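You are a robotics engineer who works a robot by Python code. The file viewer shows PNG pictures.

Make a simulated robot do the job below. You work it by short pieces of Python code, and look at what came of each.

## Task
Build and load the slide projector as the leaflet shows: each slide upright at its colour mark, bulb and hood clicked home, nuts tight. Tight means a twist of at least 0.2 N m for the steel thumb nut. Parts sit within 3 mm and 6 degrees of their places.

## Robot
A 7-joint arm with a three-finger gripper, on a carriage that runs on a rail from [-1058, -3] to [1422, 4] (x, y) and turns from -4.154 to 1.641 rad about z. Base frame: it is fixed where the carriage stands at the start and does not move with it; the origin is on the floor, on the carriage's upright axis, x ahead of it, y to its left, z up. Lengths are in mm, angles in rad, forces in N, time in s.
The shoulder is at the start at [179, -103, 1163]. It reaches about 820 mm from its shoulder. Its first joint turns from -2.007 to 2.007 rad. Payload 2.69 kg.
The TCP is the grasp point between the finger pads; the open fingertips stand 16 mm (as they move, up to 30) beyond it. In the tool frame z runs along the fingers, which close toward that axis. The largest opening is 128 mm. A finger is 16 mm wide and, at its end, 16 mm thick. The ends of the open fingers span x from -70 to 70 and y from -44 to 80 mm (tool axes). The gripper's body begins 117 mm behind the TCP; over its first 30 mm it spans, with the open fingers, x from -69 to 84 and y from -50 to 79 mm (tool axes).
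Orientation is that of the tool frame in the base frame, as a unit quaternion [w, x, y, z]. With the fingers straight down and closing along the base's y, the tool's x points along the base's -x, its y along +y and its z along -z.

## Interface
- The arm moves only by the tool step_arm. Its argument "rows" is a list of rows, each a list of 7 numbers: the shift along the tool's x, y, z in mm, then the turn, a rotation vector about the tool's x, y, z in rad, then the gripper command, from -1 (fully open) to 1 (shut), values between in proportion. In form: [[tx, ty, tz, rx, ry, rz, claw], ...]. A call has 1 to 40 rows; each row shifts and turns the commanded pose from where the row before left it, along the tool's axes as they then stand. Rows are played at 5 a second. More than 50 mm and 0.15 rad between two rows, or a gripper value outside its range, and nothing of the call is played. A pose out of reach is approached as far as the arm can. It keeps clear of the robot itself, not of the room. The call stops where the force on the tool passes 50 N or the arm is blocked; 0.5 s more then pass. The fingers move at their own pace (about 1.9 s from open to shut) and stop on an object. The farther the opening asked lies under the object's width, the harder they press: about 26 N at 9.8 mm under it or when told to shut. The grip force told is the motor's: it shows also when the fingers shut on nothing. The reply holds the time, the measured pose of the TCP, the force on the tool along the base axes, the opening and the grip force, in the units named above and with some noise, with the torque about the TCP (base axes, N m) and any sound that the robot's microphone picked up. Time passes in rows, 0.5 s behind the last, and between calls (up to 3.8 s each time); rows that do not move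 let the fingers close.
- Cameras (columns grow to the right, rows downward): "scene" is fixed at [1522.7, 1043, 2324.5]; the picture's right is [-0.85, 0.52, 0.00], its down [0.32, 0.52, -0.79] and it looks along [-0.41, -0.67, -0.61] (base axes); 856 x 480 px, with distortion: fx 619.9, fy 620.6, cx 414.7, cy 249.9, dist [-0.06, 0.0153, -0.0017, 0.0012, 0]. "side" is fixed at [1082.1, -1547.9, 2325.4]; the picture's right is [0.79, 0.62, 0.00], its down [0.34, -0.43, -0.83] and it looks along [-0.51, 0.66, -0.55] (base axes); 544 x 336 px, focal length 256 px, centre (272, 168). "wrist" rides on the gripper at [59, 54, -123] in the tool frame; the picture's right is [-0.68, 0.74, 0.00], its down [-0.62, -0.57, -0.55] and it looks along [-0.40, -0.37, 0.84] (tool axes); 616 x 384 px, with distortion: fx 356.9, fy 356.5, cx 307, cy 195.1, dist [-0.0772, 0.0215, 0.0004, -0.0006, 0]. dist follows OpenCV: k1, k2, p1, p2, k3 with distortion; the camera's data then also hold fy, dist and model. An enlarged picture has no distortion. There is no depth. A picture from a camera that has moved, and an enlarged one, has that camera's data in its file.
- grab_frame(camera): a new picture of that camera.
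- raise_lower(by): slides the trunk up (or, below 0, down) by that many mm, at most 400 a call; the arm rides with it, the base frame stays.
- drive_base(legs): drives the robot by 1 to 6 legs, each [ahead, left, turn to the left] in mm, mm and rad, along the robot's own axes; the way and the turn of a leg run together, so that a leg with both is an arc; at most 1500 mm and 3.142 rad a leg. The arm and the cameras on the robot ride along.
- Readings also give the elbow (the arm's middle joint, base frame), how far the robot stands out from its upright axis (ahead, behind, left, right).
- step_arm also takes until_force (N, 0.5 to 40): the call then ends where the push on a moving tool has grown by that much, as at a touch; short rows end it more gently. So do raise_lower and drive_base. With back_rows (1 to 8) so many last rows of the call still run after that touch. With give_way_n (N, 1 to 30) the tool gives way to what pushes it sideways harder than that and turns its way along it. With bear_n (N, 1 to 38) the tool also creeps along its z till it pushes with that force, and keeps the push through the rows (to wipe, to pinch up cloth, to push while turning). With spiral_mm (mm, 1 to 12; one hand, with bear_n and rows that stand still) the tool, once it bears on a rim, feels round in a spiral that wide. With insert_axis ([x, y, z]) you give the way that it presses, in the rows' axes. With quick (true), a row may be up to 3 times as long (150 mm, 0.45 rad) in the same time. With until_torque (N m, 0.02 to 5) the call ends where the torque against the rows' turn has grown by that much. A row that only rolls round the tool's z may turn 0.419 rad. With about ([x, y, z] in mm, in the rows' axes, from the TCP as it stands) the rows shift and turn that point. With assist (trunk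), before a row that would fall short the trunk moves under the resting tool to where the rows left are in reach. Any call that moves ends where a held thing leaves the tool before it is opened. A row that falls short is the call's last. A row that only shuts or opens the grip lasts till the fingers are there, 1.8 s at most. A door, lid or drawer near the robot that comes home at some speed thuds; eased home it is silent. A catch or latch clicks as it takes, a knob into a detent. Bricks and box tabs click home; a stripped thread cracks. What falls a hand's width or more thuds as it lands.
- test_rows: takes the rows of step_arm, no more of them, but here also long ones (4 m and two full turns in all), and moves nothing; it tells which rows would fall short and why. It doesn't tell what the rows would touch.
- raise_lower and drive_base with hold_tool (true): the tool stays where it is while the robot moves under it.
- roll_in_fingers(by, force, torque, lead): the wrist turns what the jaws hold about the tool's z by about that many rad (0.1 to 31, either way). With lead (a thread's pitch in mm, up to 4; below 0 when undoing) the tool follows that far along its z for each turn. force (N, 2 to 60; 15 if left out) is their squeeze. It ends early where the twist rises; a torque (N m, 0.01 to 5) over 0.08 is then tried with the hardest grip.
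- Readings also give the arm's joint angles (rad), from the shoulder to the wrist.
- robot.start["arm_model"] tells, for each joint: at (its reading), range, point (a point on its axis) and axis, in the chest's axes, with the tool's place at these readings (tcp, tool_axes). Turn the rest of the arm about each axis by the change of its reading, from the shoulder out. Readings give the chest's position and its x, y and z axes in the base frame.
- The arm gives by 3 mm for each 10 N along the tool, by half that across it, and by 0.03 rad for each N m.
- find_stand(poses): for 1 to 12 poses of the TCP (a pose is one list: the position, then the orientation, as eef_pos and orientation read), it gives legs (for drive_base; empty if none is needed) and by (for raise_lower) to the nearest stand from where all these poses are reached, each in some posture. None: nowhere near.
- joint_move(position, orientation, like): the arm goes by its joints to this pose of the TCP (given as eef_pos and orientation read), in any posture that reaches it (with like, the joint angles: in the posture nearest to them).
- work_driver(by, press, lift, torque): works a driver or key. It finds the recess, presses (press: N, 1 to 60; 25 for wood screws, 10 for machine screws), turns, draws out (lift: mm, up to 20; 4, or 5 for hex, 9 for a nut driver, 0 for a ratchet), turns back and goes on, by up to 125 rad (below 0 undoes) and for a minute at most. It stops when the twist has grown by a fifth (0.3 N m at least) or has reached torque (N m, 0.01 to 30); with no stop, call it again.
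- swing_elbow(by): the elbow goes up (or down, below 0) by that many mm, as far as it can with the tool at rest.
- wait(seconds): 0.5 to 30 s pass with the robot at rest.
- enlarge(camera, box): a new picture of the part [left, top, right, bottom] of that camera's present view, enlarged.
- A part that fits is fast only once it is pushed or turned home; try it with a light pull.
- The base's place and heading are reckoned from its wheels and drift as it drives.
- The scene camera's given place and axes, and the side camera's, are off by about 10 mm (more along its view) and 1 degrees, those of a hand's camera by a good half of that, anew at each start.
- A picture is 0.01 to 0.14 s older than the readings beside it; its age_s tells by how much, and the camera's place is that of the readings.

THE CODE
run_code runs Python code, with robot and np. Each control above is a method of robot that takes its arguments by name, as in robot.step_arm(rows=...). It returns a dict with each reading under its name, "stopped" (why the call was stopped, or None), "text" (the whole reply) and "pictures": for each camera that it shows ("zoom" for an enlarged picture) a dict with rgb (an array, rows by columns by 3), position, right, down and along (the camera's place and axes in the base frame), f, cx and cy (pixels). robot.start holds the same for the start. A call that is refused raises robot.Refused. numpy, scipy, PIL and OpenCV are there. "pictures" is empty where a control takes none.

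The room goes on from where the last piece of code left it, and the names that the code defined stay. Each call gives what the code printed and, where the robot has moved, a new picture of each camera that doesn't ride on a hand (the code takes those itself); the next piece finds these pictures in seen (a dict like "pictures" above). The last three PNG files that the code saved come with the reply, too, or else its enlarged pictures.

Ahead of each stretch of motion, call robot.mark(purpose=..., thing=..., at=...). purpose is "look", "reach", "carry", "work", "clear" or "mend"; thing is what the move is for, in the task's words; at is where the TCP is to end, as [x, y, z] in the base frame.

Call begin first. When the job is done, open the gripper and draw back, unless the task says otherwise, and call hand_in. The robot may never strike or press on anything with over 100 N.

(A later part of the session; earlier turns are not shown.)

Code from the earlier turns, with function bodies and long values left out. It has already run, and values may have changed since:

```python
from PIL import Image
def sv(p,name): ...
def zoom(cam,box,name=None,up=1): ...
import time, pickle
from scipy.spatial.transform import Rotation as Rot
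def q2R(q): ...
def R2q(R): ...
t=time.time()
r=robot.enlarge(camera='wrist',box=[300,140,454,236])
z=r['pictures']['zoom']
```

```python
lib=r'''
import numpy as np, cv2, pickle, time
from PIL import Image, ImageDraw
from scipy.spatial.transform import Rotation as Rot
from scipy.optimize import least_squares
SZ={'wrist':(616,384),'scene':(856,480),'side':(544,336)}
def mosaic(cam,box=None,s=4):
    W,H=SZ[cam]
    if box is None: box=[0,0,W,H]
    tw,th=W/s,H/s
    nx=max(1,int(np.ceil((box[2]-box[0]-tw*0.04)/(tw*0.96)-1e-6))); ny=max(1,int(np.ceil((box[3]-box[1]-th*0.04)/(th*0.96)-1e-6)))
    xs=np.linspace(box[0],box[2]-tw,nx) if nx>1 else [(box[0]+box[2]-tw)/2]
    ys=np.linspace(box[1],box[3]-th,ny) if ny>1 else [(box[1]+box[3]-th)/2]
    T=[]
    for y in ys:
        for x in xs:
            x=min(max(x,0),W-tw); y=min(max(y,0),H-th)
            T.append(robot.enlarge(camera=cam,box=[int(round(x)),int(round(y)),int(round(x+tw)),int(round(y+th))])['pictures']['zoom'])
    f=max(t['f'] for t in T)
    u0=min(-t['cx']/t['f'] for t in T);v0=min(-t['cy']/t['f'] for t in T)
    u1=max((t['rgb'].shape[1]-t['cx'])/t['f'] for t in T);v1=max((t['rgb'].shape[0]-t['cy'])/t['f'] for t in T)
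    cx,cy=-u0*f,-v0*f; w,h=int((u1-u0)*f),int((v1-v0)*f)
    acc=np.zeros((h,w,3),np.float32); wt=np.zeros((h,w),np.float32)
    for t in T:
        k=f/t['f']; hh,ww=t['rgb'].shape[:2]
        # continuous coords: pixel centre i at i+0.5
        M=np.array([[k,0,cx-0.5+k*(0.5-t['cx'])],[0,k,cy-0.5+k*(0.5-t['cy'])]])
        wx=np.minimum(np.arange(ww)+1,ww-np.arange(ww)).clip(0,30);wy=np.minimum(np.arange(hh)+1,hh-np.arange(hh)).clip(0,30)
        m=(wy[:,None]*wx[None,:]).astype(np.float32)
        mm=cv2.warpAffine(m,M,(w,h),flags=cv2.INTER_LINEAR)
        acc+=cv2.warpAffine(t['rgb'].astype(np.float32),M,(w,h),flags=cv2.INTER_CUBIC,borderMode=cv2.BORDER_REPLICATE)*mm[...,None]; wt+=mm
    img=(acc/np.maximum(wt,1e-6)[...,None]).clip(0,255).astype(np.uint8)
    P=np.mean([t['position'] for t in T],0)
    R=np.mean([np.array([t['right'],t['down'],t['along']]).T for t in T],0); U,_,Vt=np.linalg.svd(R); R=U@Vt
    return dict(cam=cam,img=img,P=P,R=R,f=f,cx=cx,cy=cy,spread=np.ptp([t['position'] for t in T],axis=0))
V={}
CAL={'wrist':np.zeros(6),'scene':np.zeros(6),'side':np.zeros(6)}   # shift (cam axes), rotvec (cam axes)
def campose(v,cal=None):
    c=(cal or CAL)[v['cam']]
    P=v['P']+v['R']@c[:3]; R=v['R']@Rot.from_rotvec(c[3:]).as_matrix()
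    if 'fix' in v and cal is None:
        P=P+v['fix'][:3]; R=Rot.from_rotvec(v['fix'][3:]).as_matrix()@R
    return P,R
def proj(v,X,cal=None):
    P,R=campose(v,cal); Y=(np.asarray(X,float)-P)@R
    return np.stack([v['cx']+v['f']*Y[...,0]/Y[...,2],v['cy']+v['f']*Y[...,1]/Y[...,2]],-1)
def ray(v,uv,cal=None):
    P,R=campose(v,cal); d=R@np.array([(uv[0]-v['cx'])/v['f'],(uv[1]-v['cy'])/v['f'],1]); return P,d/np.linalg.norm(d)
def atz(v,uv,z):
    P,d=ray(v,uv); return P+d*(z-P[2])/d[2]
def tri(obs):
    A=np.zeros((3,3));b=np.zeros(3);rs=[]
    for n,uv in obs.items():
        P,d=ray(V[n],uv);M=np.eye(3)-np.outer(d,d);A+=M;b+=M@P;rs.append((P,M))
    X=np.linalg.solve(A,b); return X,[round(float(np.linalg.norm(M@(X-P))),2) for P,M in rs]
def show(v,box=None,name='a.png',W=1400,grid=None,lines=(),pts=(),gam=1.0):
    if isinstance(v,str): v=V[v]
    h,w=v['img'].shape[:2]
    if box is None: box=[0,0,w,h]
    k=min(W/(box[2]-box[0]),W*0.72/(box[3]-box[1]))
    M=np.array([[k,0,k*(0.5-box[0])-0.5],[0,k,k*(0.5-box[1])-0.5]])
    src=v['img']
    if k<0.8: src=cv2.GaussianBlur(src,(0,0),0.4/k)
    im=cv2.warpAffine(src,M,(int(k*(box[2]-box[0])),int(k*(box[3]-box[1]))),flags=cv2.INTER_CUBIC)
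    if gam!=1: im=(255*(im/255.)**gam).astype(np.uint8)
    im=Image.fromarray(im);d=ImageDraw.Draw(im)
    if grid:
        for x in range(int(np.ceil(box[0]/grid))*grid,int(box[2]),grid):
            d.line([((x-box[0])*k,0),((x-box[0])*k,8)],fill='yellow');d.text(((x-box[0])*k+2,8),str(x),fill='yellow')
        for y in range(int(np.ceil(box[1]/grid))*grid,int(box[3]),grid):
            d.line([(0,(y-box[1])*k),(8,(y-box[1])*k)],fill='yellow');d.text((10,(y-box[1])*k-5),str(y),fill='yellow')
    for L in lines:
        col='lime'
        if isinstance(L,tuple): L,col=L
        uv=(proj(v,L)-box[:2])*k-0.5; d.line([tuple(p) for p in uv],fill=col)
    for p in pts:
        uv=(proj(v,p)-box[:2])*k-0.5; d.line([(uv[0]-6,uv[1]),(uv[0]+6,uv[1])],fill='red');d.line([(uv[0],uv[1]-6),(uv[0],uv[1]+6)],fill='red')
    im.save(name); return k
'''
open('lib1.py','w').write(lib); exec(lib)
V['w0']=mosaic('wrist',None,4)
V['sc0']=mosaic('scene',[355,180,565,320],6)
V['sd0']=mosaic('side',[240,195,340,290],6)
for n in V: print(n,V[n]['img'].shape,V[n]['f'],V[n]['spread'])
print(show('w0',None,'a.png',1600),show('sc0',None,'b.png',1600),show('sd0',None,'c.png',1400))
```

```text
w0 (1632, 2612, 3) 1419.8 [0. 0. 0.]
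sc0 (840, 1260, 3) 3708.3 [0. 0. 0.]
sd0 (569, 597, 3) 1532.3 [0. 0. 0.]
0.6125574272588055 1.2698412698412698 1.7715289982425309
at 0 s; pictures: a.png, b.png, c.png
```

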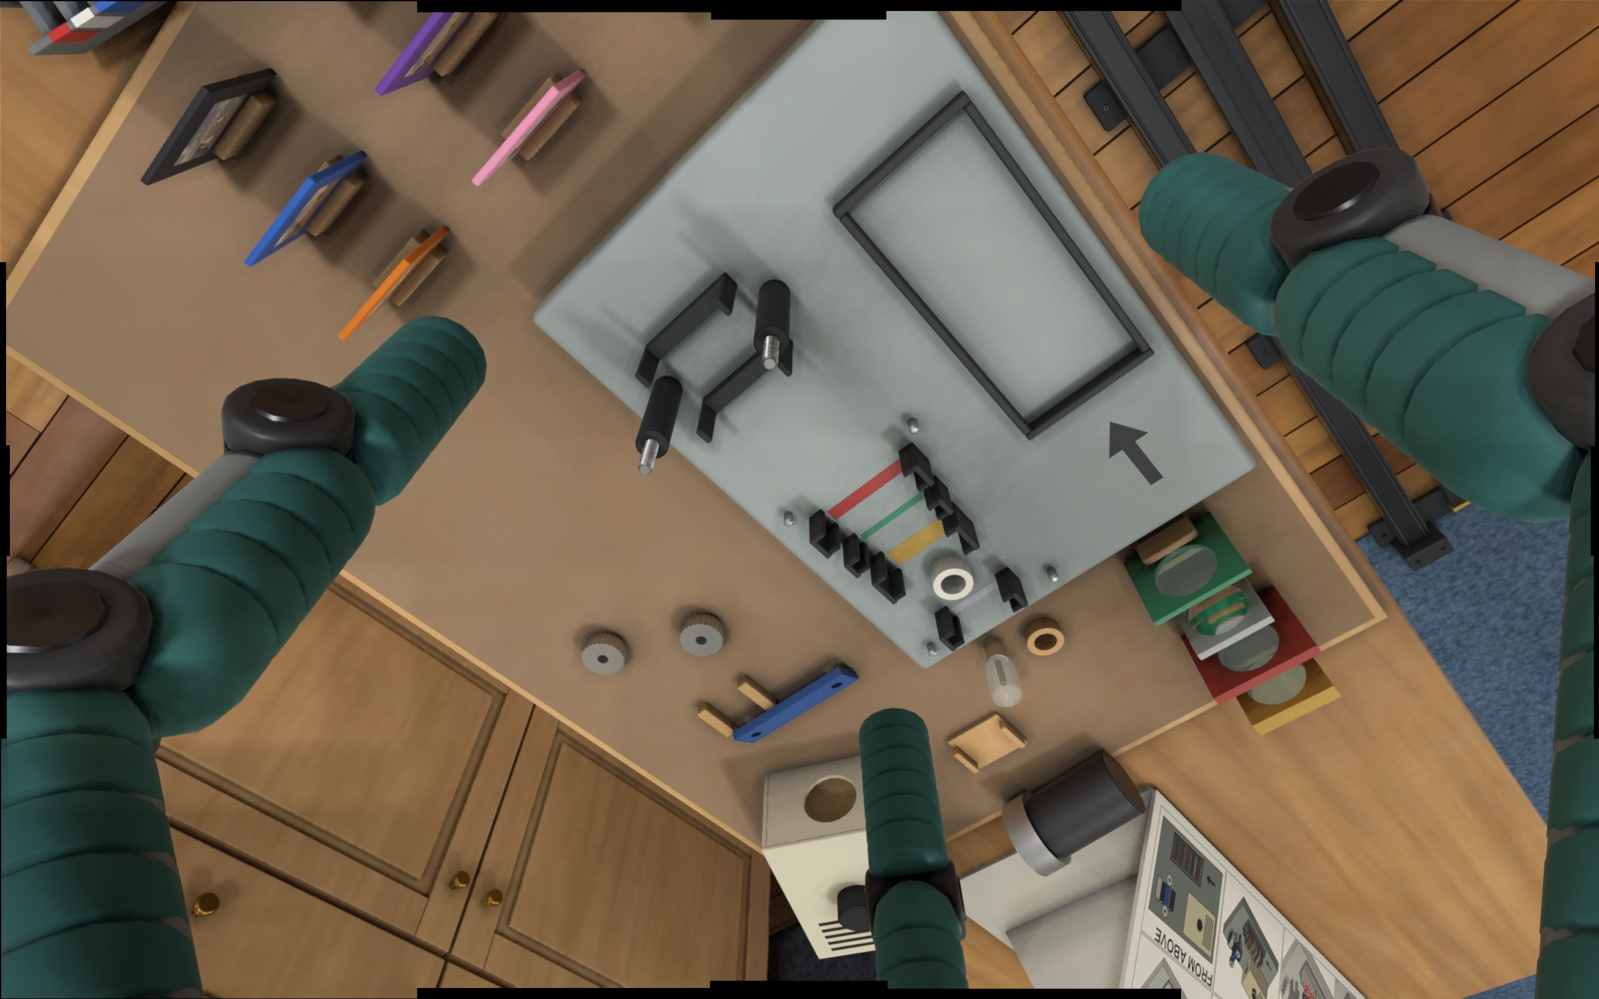

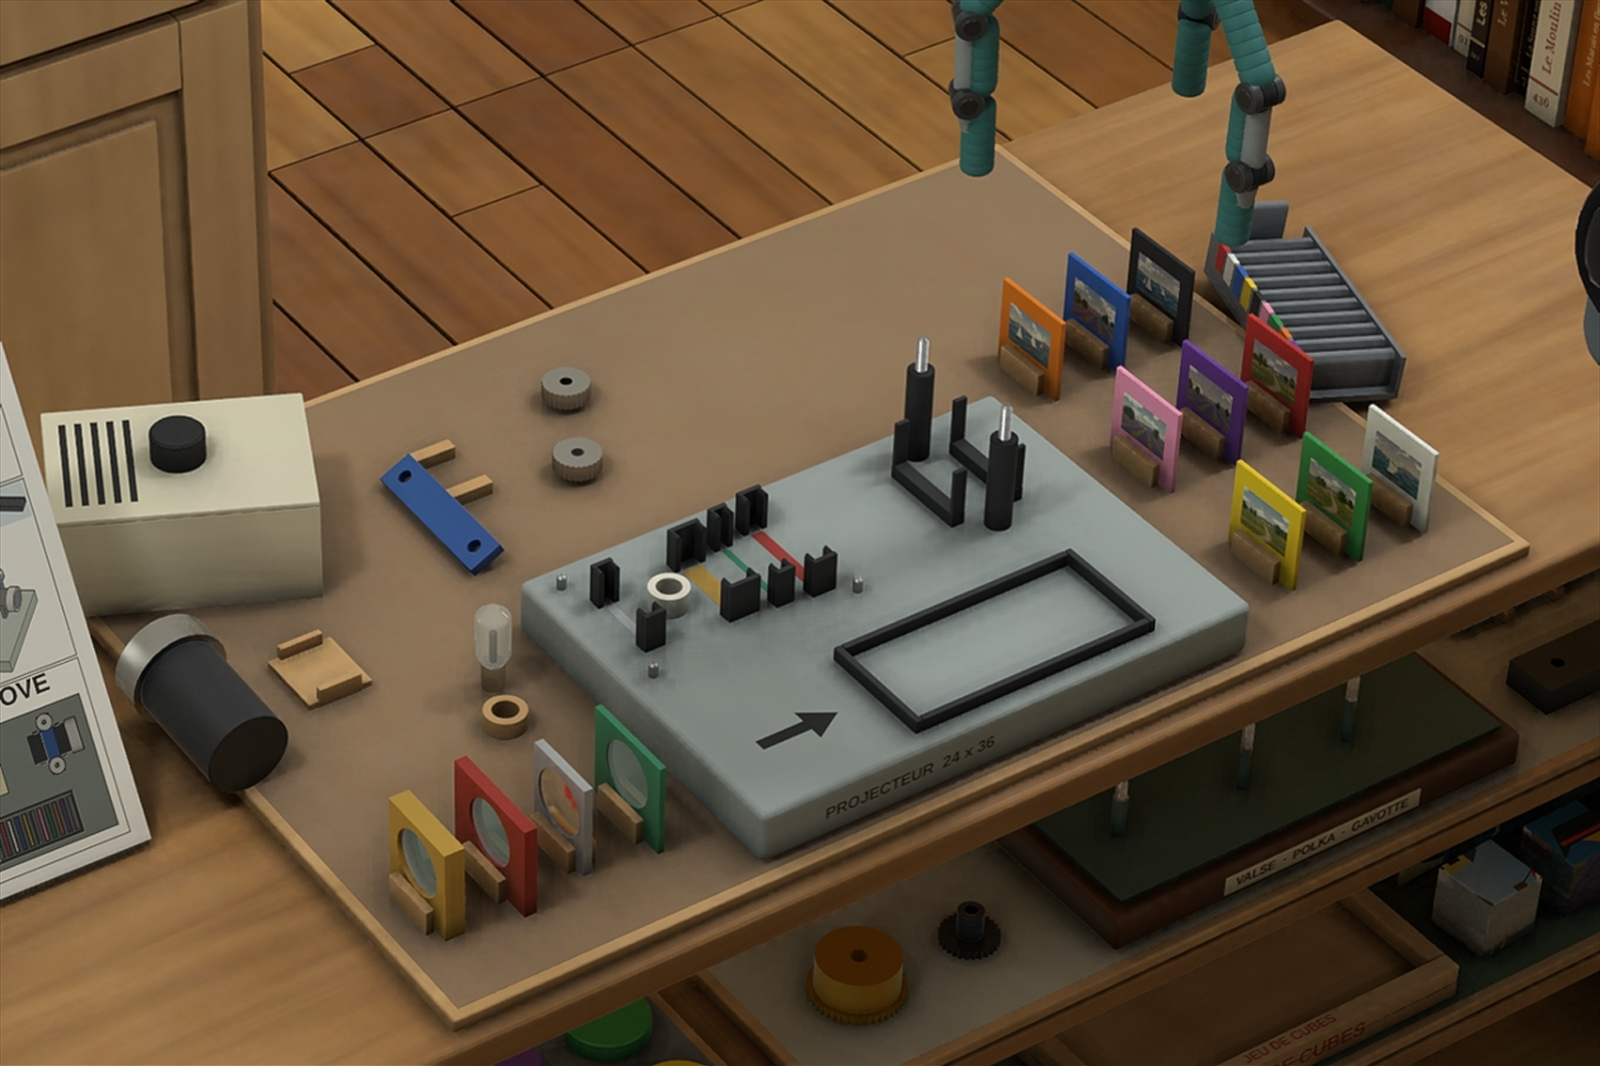

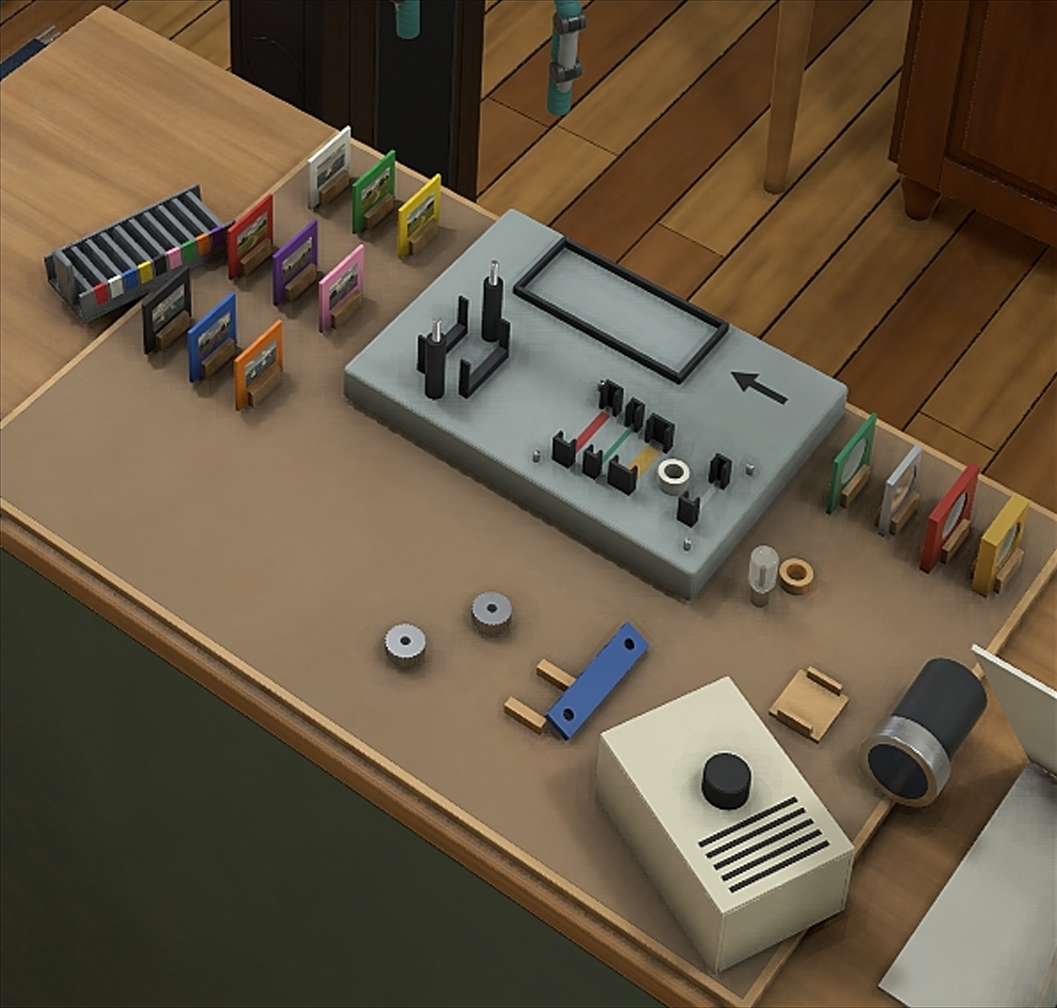

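```python
K={'w0':0.6125574,'sc0':1.2698413,'sd0':1.771529}
OBS={}
def add(name,k=K,**o):
    OBS.setdefault(name,{})
    for n,uv in o.items(): OBS[name][n]=(np.array(uv,float)+0.5)/k[n]
add('arrow',w0=(1110,422),sc0=(838,712),sd0=(730,372))
add('socket',w0=(953,584),sc0=(668,586),sd0=(673,471))
add('nutA',w0=(701,640),sc0=(577,452),sd0=(492,608))
add('nutB',w0=(602.5,659),sc0=(566,381),sd0=(405,641))
add('studF',w0=(770,363),sc0=(1006,407),sd0=(494,263))
add('studB',w0=(644,468),sc0=(923,340),sd0=(437,321))
add('ring',w0=(1045,640),sc0=(506,709),sd0=(796,572))
add('bar1',w0=(837,684),sc0=(474,546),sd0=(629,643))
add('bar2',w0=(756,735),sc0=(404,476),sd0=(569,714))
add('pinFR',w0=(914,428),sc0=(858,578))
add('pinBR',w0=(788,521),sd0=(536,452))
add('pinFL',w0=(1053,577),sc0=(653,664),sd0=(750,466))
add('pinBL',w0=(932,651),sc0=(561,577),sd0=(687,542))
add('orangeTB',w0=(341,337),sc0=(1006,279),sd0=(236,360))
add('blueTB',w0=(247,263),sc0=(1071,254),sd0=(191,331))
add('blackTB',w0=(144,181),sc0=(1135,230),sd0=(144,303))
add('pinkTB',w0=(475,183),sc0=(1120,367),sd0=(321,281))
add('purpleTB',w0=(379,92),sc0=(1186,341),sd0=(276,255))
add('hoodFR',sc0=(318,503),sd0=(728,677))
add('hoodBR',w0=(764,850),sc0=(302,394),sd0=(601,733))
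add('hoodBL',w0=(819,958),sc0=(41,413),sd0=(722,913))
add('knob',sc0=(177,432),sd0=(727,773))
add('trayFL',w0=(1386,617),sc0=(455,1024))
add('frameBL',w0=(1029,439),sc0=(834,652),sd0=(681,378))
add('frameFR',w0=(963,92),sc0=(1155,622),sd0=(564,236))
add('frameBR',w0=(833,211),sc0=(1071,549),sd0=(513,288))
add('frameFL',w0=(1154,352),sc0=(918,725),sd0=(729,320))
add('tip0',sc0=(977,167),sd0=(559,107))
add('tip1',sc0=(1189,88),sd0=(407,32))
add('tip2',sc0=(1233,236))
T0=np.array(robot.start['eef_pos'])
KNOWN={'tip0':T0+[62.35,-36,-16],'tip1':T0+[-62.35,-36,-16],'tip2':T0+[0,72,-16]}
PTS={}
def ba(verbose=True):
    names=[n for n in OBS if len(OBS[n])>1 or n in KNOWN]
    X0=[KNOWN[n] if n in KNOWN else tri(OBS[n])[0] for n in names]
    x0=np.concatenate([CAL['wrist'],CAL['scene'],CAL['side'],np.ravel(X0)])
    def res(x):
        cal={'wrist':x[:6],'scene':x[6:12],'side':x[12:18]};X=x[18:].reshape(-1,3);r=[]
        for n,Xi in zip(names,X):
            for vn,uv in OBS[n].items():
                r.append((proj(V[vn],Xi,cal)-uv)/(2.0 if V[vn]['cam']=='wrist' else 0.8))
            if n in KNOWN: r.append((Xi-KNOWN[n])/1.0)
        r+= [x[:3]/4,x[3:6]/0.008,x[6:9]/[8,8,20],x[9:12]/0.015,x[12:15]/[8,8,20],x[15:18]/0.015]
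        return np.concatenate(r)
    s=least_squares(res,x0,loss='soft_l1',x_scale='jac');x=s.x
    CAL['wrist'],CAL['scene'],CAL['side']=x[:6],x[6:12],x[12:18]
    for n,Xi in zip(names,x[18:].reshape(-1,3)):
        PTS[n]=Xi
        if verbose: print(n,Xi,{vn:round(float(np.linalg.norm(proj(V[vn],Xi)-uv)),1) for vn,uv in OBS[n].items()})
    for c in CAL: print(c,CAL[c][:3],np.degrees(CAL[c][3:]))
ba()
```

```text
arrow [ 476.83 -321.12  887.26] {'w0': 0.8, 'sc0': 0.3, 'sd0': 0.7}
socket [ 498.69 -431.29  898.43] {'w0': 0.9, 'sc0': 0.3, 'sd0': 0.4}
nutA [ 455.13 -577.94  869.14] {'w0': 0.2, 'sc0': 0.1, 'sd0': 0.1}
nutB [ 426.11 -633.09  868.95] {'w0': 0.6, 'sc0': 0.3, 'sd0': 0.3}
studF [ 324.9  -397.89  957.92] {'w0': 0.4, 'sc0': 0.0, 'sd0': 0.4}
studB [ 324.76 -466.16  956.9 ] {'w0': 1.0, 'sc0': 0.6, 'sd0': 0.6}
ring [ 594.02 -427.6   866.19] {'w0': 1.3, 'sc0': 0.3, 'sd0': 0.3}
bar1 [ 538.98 -543.47  865.98] {'w0': 0.5, 'sc0': 0.2, 'sd0': 0.3}
bar2 [ 538.42 -611.65  866.25] {'w0': 0.9, 'sc0': 0.2, 'sd0': 0.1}
pinFR [ 414.35 -391.16  894.19] {'w0': 1.8, 'sc0': 0.5}
pinBR [ 414.34 -470.9   892.87] {'w0': 0.0, 'sd0': 0.0}
pinFL [ 534.29 -391.25  893.02] {'w0': 1.2, 'sc0': 0.3, 'sd0': 0.2}
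pinBL [ 534.55 -471.07  892.35] {'w0': 1.8, 'sc0': 0.5, 'sd0': 0.3}
orangeTB [ 210.02 -542.94  905.86] {'w0': 0.6, 'sc0': 0.1, 'sd0': 0.3}
blueTB [ 167.21 -542.66  906.3 ] {'w0': 0.8, 'sc0': 0.3, 'sd0': 0.4}
blackTB [ 124.05 -542.93  905.79] {'w0': 0.3, 'sc0': 0.4, 'sd0': 0.5}
pinkTB [ 209.97 -447.82  907.1 ] {'w0': 0.4, 'sc0': 0.1, 'sd0': 0.4}
purpleTB [ 167.24 -447.68  907.03] {'w0': 0.4, 'sc0': 0.2, 'sd0': 0.2}
hoodFR [ 618.46 -560.23  914.97] {'sc0': 0.1, 'sd0': 0.2}
hoodBR [ 579.6  -641.72  915.49] {'w0': 1.1, 'sc0': 0.2, 'sd0': 0.4}
hoodBL [ 698.16 -698.08  915.42] {'w0': 0.8, 'sc0': 0.0, 'sd0': 0.3}
knob [ 658.1  -628.87  930.99] {'sc0': 0.1, 'sd0': 0.2}
trayFL [ 723.36 -267.46  855.02] {'w0': 3.3, 'sc0': 0.5}
frameBL [ 455.89 -353.71  892.4 ] {'w0': 1.6, 'sc0': 0.4, 'sd0': 0.6}
frameFR [ 312.85 -288.96  892.68] {'w0': 0.5, 'sc0': 0.2, 'sd0': 0.3}
frameBR [ 313.05 -354.38  893.79] {'w0': 0.7, 'sc0': 0.4, 'sd0': 1.4}
frameFL [ 455.04 -287.7   893.57] {'w0': 1.2, 'sc0': 0.4, 'sd0': 1.6}
tip0 [ 362.41 -387.78 1116.18] {'sc0': 0.1, 'sd0': 0.3}
tip1 [ 237.25 -388.35 1115.97] {'sc0': 0.1, 'sd0': 0.3}
tip2 [ 299.58 -280.27 1116.39] {'sc0': 0.1}
wrist [-9.04 -0.17 -1.69] [-0.38  0.25 -0.56]
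scene [-8.82  1.01 15.07] [-0.    0.26  0.62]
side [ 0.68 -0.42 -0.1 ] [-0.04 -0.01 -0.36]
at 0 s; pictures: none, as the robot has not moved
```

```python
def circ(c,r,n=(0,0,1),N=40):
    n=np.array(n,float);n/=np.linalg.norm(n);a=np.cross(n,[1,0,0.01]);a/=np.linalg.norm(a);b=np.cross(n,a);t=np.linspace(0,2*np.pi,N)
    return np.array(c)+r*(np.cos(t)[:,None]*a+np.sin(t)[:,None]*b)
L=[]
for n in KNOWN:
    for dz in (0,10,20,30): L.append(circ(KNOWN[n]+[0,0,dz],8))
show('w0',None,'a.png',1600,lines=L)
show('sc0',[700,0,1050,220],'b.png',1200,lines=L)
```

```text
at 0 s; pictures: a.png, b.png
```

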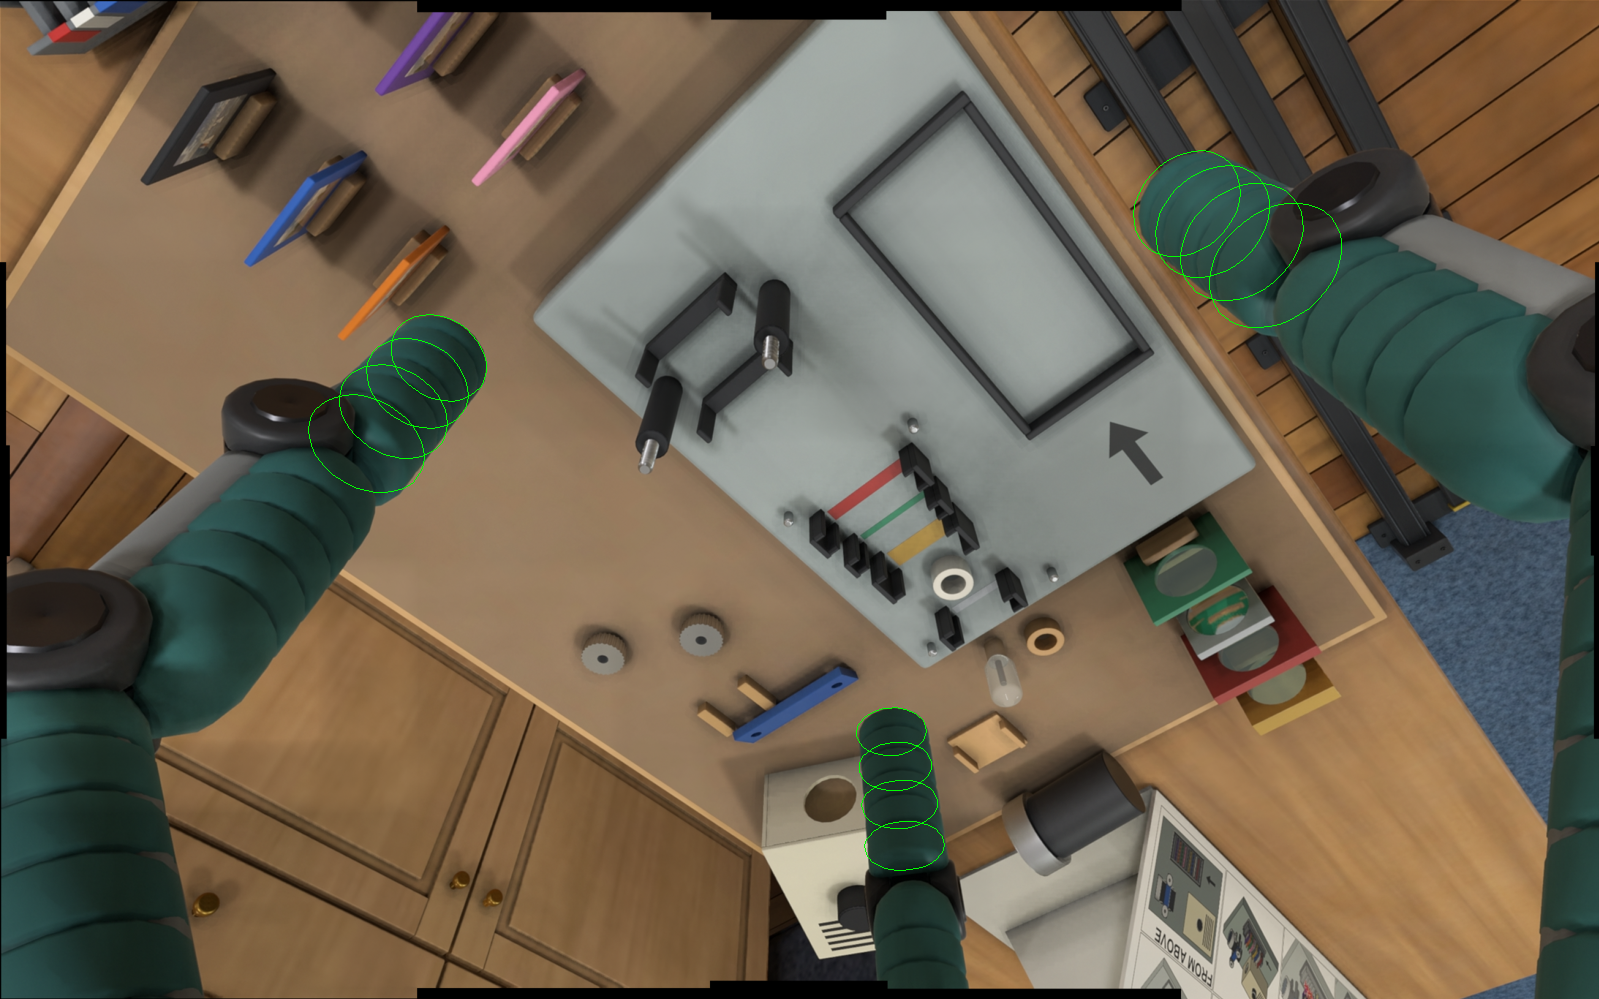

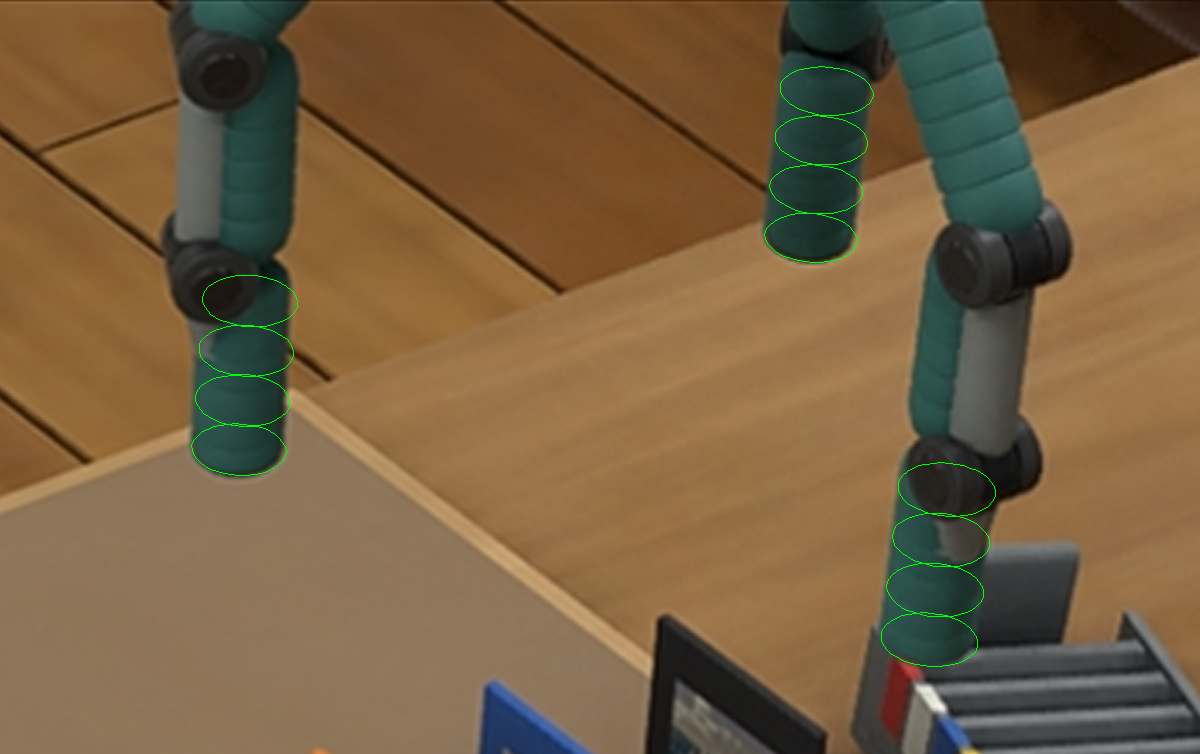

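```python
def view3(X,half,names=('w0','sc0','sd0'),name='a.png',lines=(),pts=(),W=560,gam=1.0):
    ims=[]
    for n in names:
        v=V[n];uv=proj(v,X);P,R=campose(v);h=half*v['f']/((np.array(X)-P)@R[:,2])
        show(v,np.array([uv[0]-h,uv[1]-h,uv[0]+h,uv[1]+h]),'_t.png',W/0.72,lines=lines,pts=pts,gam=gam);ims.append(np.array(Image.open('_t.png').resize((W,W))))
    Image.fromarray(np.hstack(ims)).save(name)
    import os; os.remove('_t.png')
view3([590,-455,885],45,name='a.png')
view3([630,-345,885],85,name='b.png')
view3([480,-431,895],70,name='c.png',gam=0.6)
```

```text
at 0 s; pictures: a.png, b.png, c.png
```

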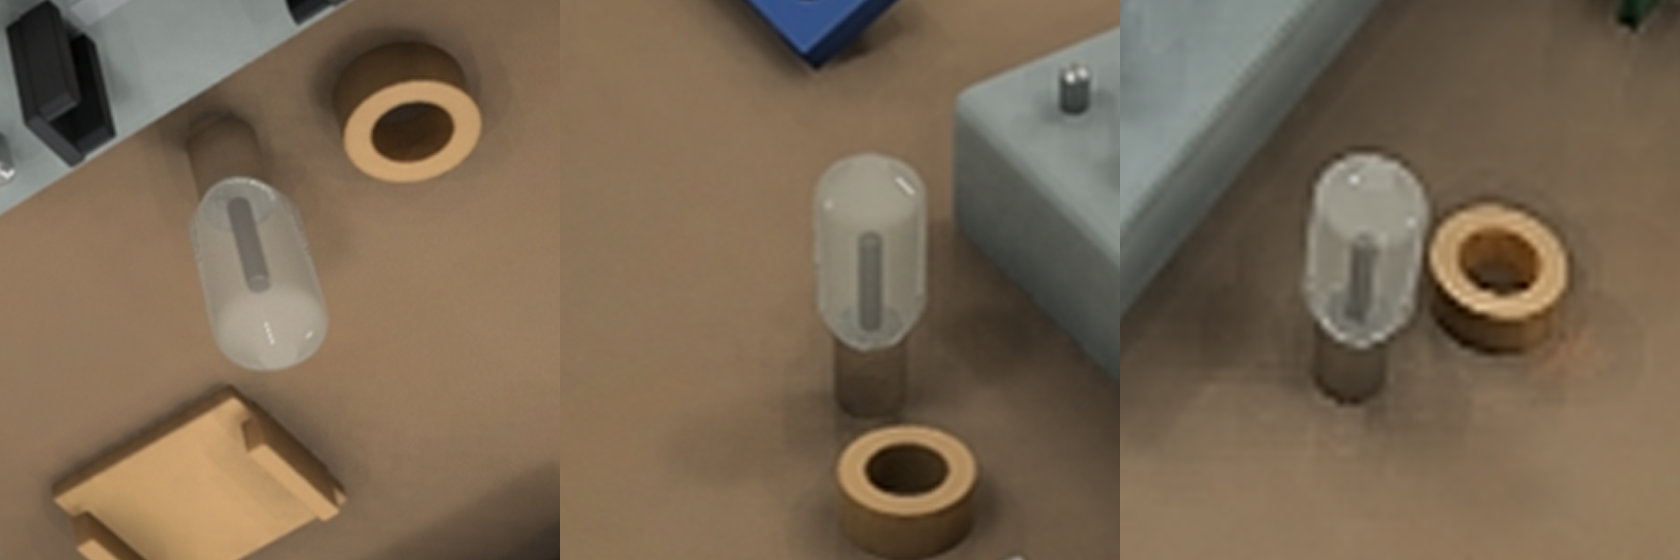

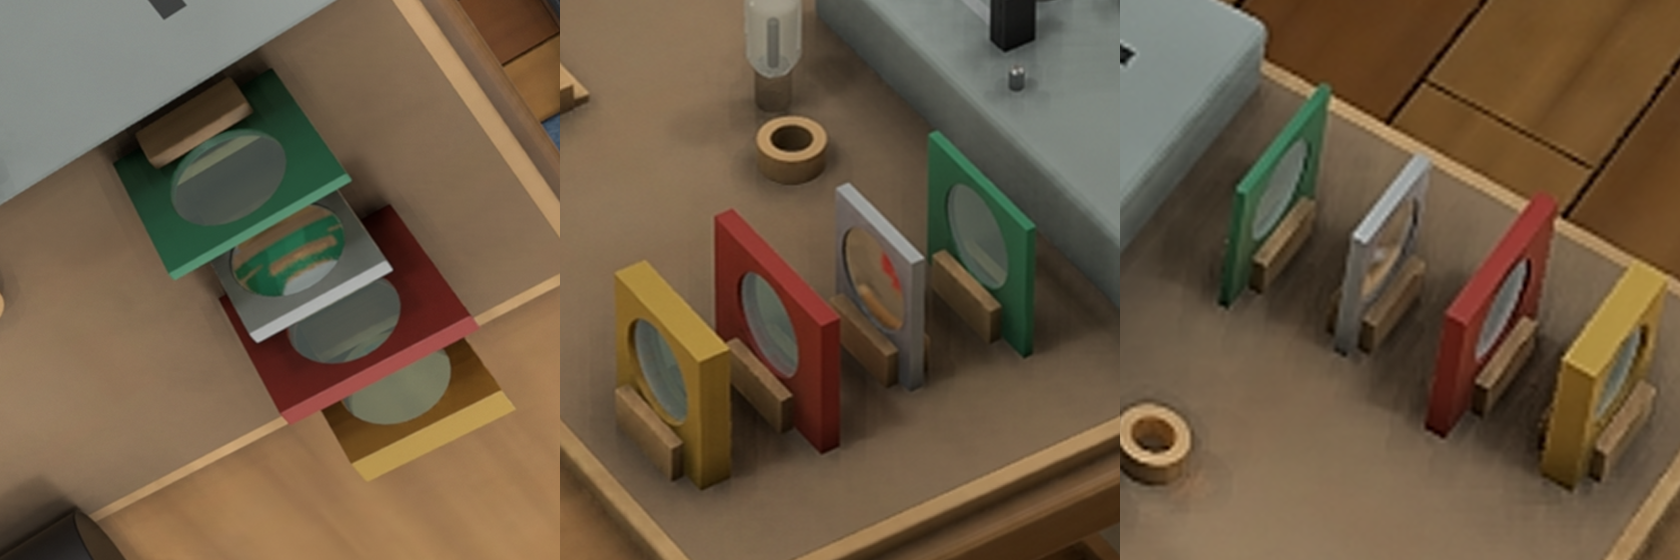

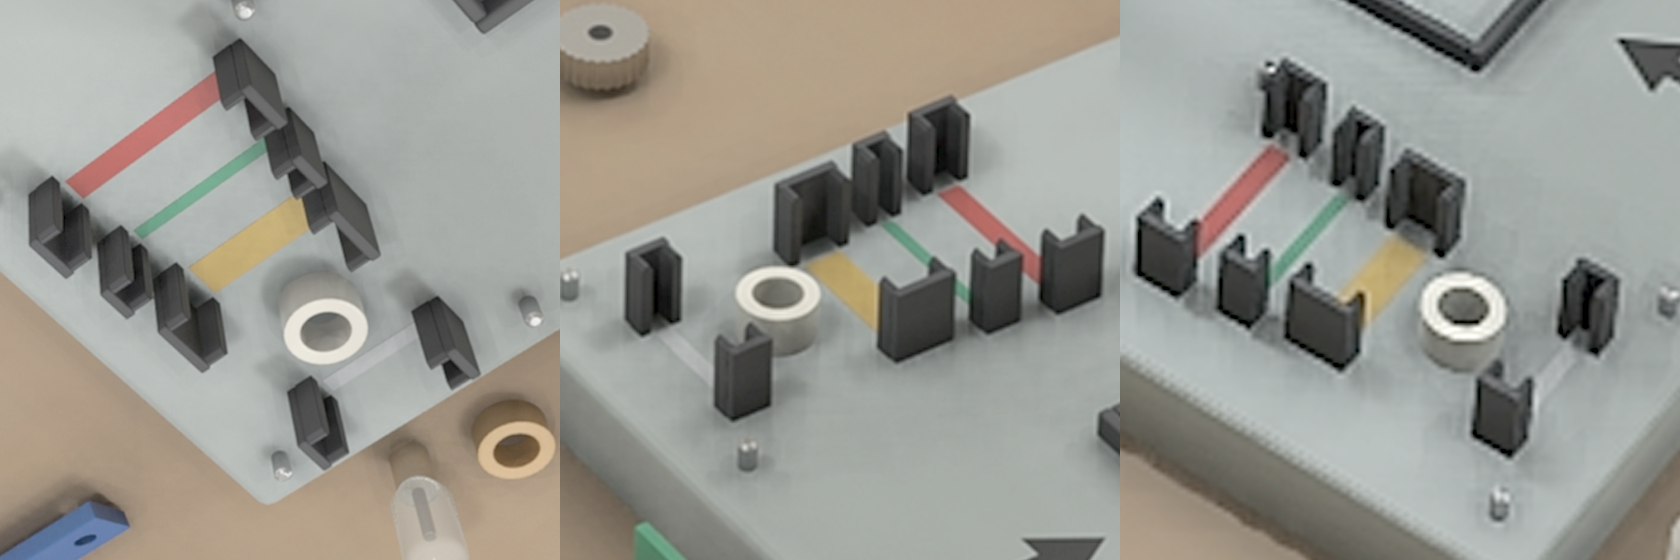

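```python
BOX={}
def view3(X,half,names=('w0','sc0','sd0'),name='a.png',lines=(),pts=(),W=560,gam=1.0):
    ims=[];BOX[name]=[]
    for n in names:
        v=V[n];uv=proj(v,X);P,R=campose(v);h=half*v['f']/((np.array(X)-P)@R[:,2])
        b=np.array([uv[0]-h,uv[1]-h,uv[0]+h,uv[1]+h]);BOX[name].append((n,b,W))
        show(v,b,'/tmp/_t.png',(W+0.01)/0.72,lines=lines,pts=pts,gam=gam);ims.append(np.array(Image.open('/tmp/_t.png').resize((W,W))))
    Image.fromarray(np.hstack(ims)).save(name)
def pk(name,*uvs):
    o={}
    for u,v in uvs:
        W=BOX[name][0][2];i=int(u//W);n,b,_=BOX[name][i];o[n]=b[:2]+(np.array([u-i*W,v])+0.5)/W*(b[2]-b[0])
    return o
def t3(label,name,*uvs):
    X,e=tri(pk(name,*uvs));print(label,X,e);return X
view3([590,-455,885],45,name='/tmp/a.png')
view3([630,-345,885],85,name='/tmp/b.png')
view3([480,-431,895],70,name='/tmp/c.png',gam=0.6)
a,b,c='/tmp/a.png','/tmp/b.png','/tmp/c.png'
t3('fil top',a,(258,284),(870,236),(1363,240))
t3('fil bot',a,(238,205),(870,326),(1360,315))
t3('bulb foot',a,(221,140),(870,400),(1350,380))
t3('bulb dome c',a,(272,322),(870,208),(1368,210))
t3('green top back',b,(171,276),(934,134),(1242,189))
t3('green top front',b,(348,179),(1030,226),(1326,88))
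t3('grey top back',b,(252,337),(843,186),(1360,239))
t3('grey top front',b,(389,266),(918,261),(1424,158))
t3('red top back',b,(286,418),(723,214),(1456,319))
t3('red top front',b,(476,322),(831,321),(1546,198))
t3('yel top back',b,(361,472),(630,267),(1577,359))
t3('yel top front',b,(508,400),(714,351),(1652,268))
t3('green bot front',b,(275,70),(1028,353))
def rect(n,z,xr,yr,s=12,gam=1.0,lines=()):
    # top view: picture right = -x, picture down = +y (as seen by the robot)
    v=V[n];xs=xr[1]-(np.arange(int((xr[1]-xr[0])*s))+0.5)/s;ys=yr[0]+(np.arange(int((yr[1]-yr[0])*s))+0.5)/s
    G=np.stack(list(np.meshgrid(xs,ys))+[np.full((len(ys),len(xs)),float(z))],-1);uv=(proj(v,G)-0.5).astype(np.float32)
    im=cv2.remap(v['img'],uv[...,0],uv[...,1],cv2.INTER_CUBIC)
    if gam!=1: im=(255*(im/255.)**gam).astype(np.uint8)
    im=Image.fromarray(im);d=ImageDraw.Draw(im)
    for x in range(int(np.ceil(xr[0]/5))*5,int(xr[1]),5):
        u=(xr[1]-x)*s-0.5;d.line([(u,0),(u,6)],fill='yellow')
        if x%10==0:d.text((u-8,8),str(x),fill='yellow')
    for y in range(int(np.ceil(yr[0]/5))*5,int(yr[1]),5):
        u=(y-yr[0])*s-0.5;d.line([(0,u),(6,u)],fill='yellow')
        if y%10==0:d.text((8,u-5),str(y),fill='yellow')
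    for L in lines:
        col='lime'
        if isinstance(L,tuple): L,col=L
        d.line([((xr[1]-p[0])*s-0.5,(p[1]-yr[0])*s-0.5) for p in L],fill=col)
    return im
rect('w0',887.3,[405,545],[-480,-380],11,0.6).save('a.png')
rect('w0',907.3,[405,545],[-480,-380],11,0.5).save('b.png')
```

```text
fil top [ 583.38 -455.99  890.4 ] [0.13, 0.15, 0.13]
fil bot [ 583.98 -455.59  872.23] [0.28, 0.13, 0.33]
bulb foot [ 584.   -455.72  856.54] [0.05, 0.23, 0.24]
bulb dome c [ 583.9  -455.57  897.54] [0.65, 0.63, 0.64]
green top back [ 583.34 -364.06  908.49] [0.51, 0.27, 0.48]
green top front [ 583.53 -311.74  908.75] [0.39, 0.31, 0.44]
grey top back [ 620.38 -358.39  908.23] [0.35, 0.12, 0.36]
grey top front [ 620.48 -317.17  908.21] [0.5, 0.34, 0.57]
red top back [ 657.65 -367.    908.03] [0.05, 0.15, 0.16]
red top front [ 657.12 -308.07  908.36] [0.7, 0.21, 0.71]
yel top back [ 693.81 -360.17  909.37] [0.43, 1.11, 1.14]
yel top front [ 694.22 -313.99  909.13] [0.49, 0.59, 0.48]
green bot front [ 582.87 -310.87  857.97] [0.51, 0.51]
at 0 s; pictures: c.png, a.png, b.png
```

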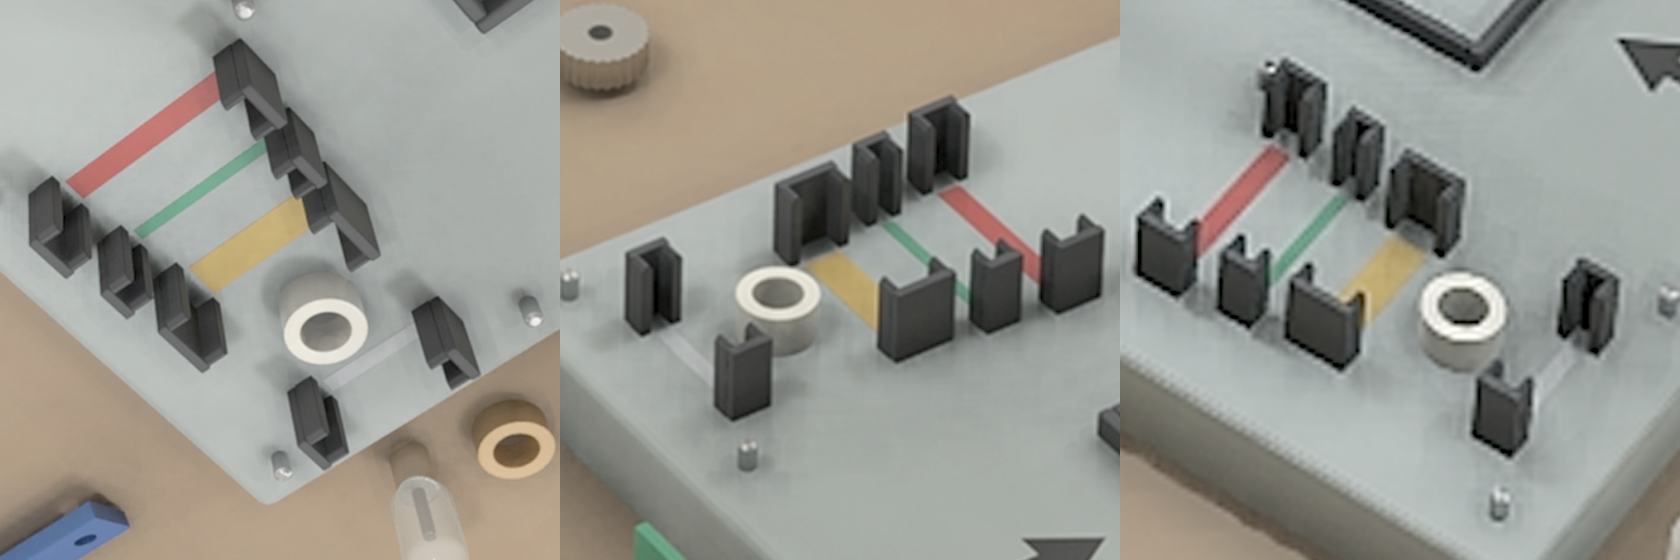

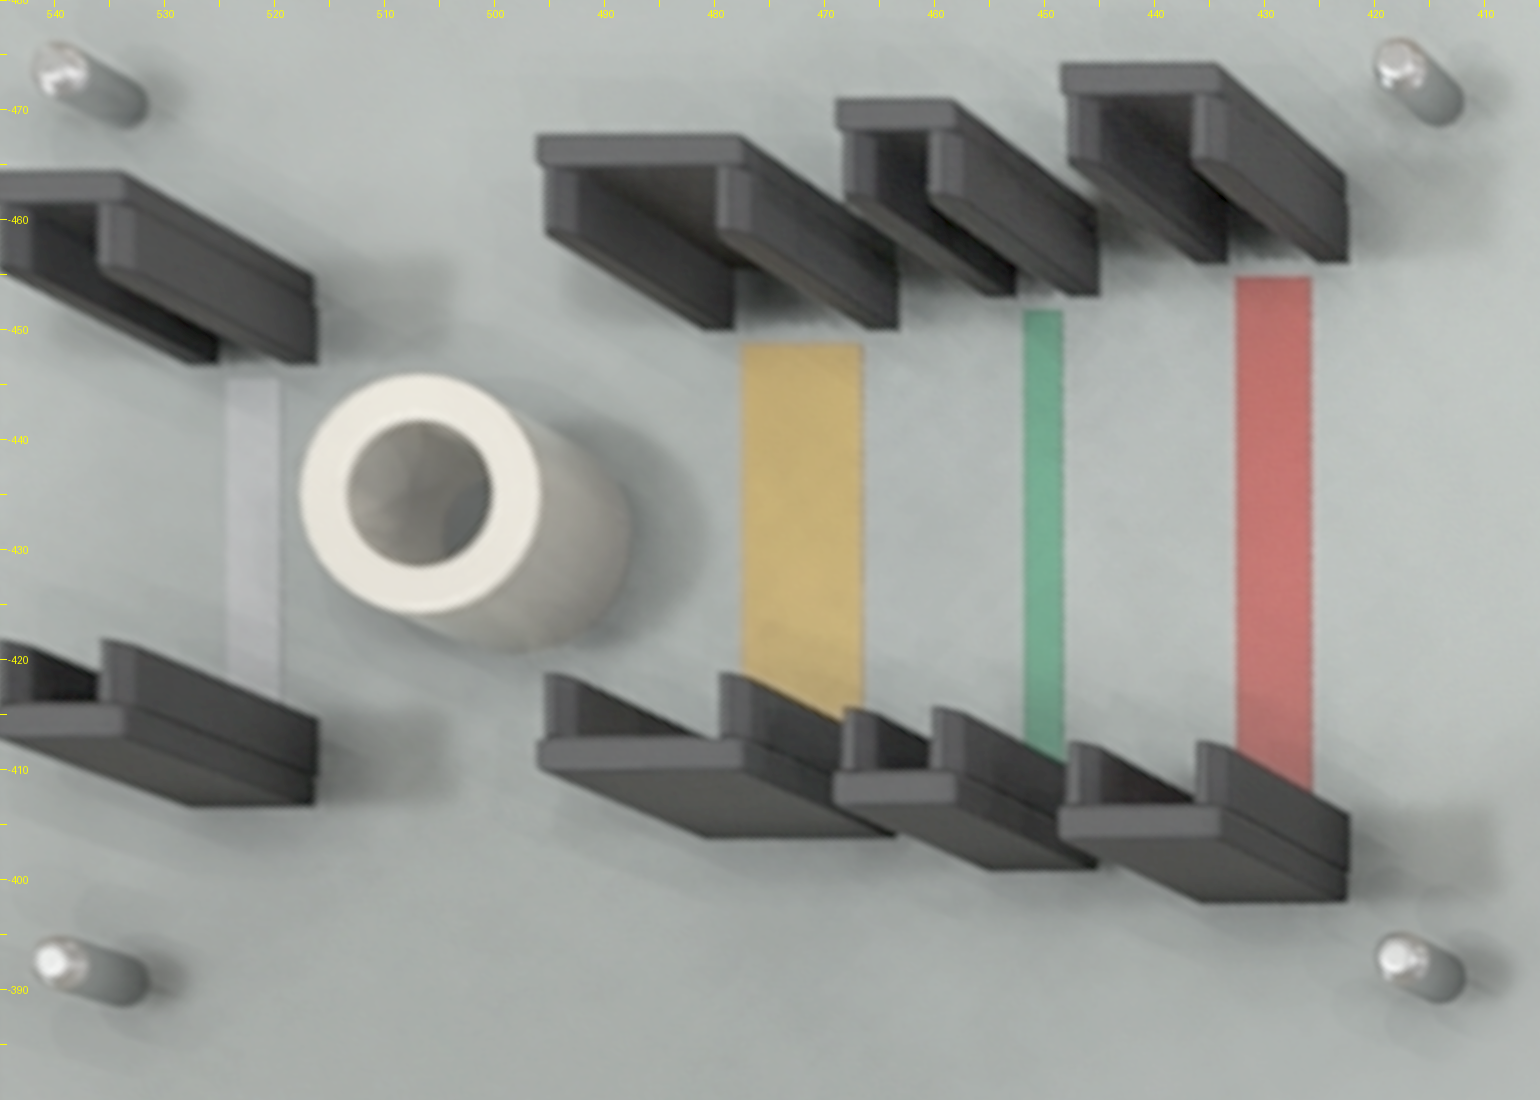

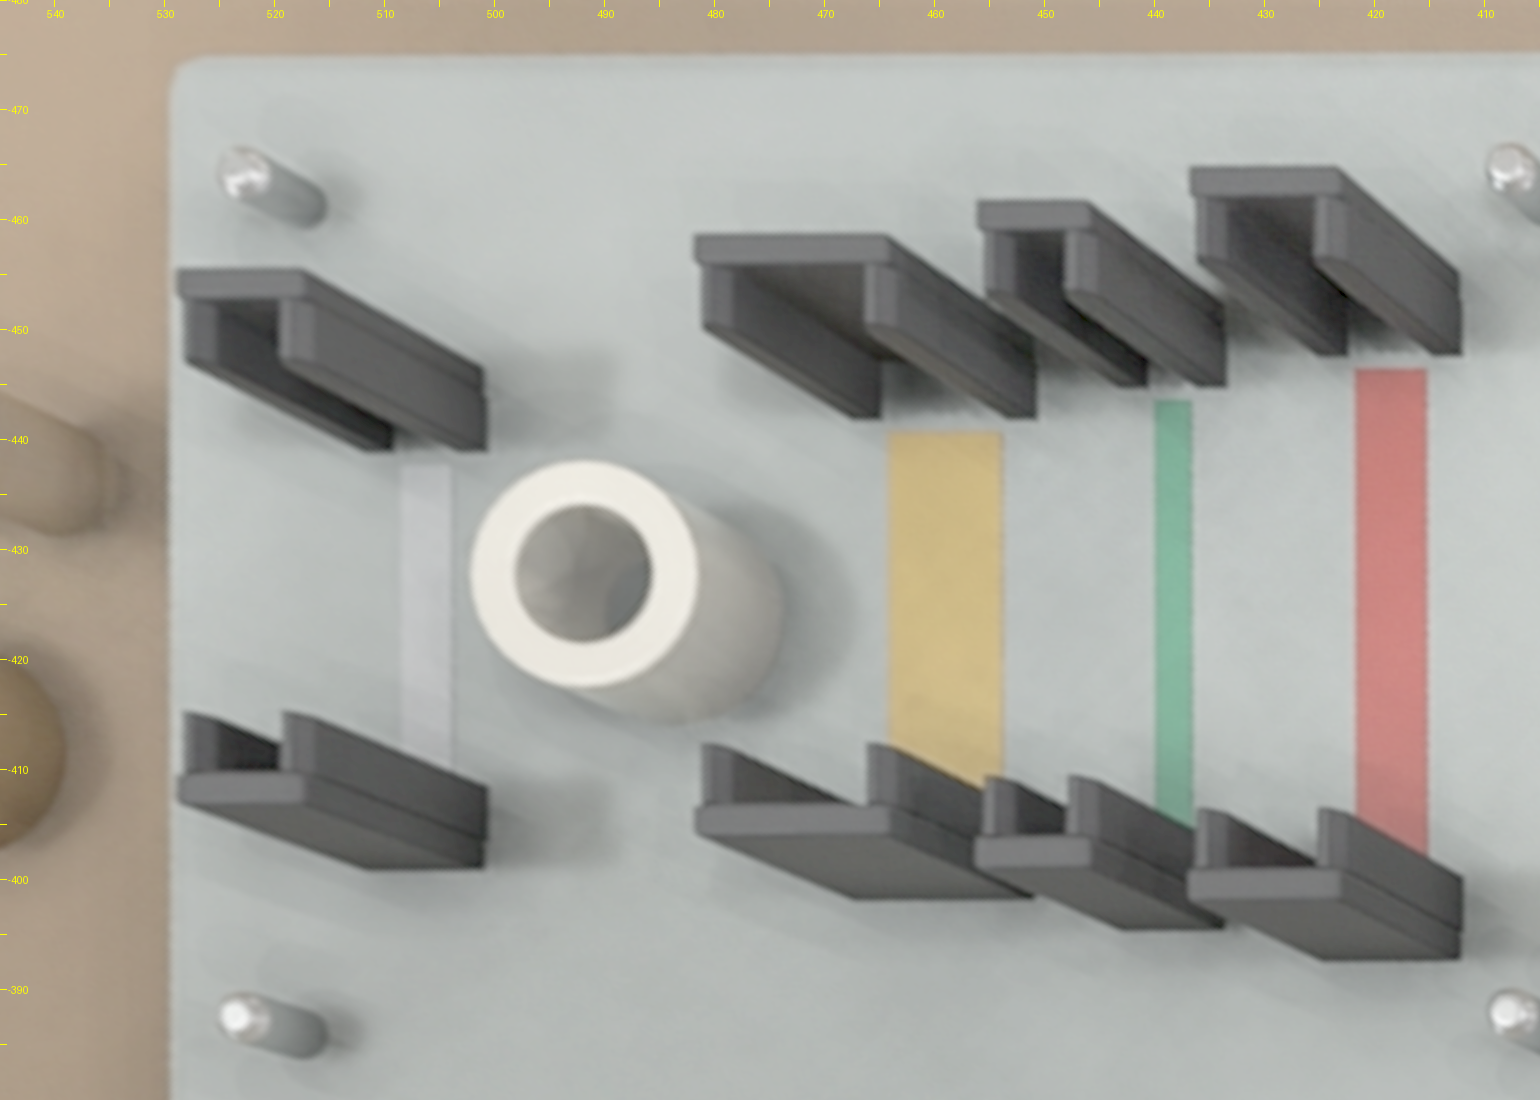

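```python
view3([530,-578,865],60,name='a.png')
view3([720,-500,880],65,name='b.png',gam=0.7)
V['sc1']=mosaic('scene',[490,190,560,240],6)
view3([60,-490,875],90,names=('sc1','sd0'),name='c.png',gam=0.7,W=800)
```

```text
at 0 s; pictures: b.png, _t.png, c.png
```

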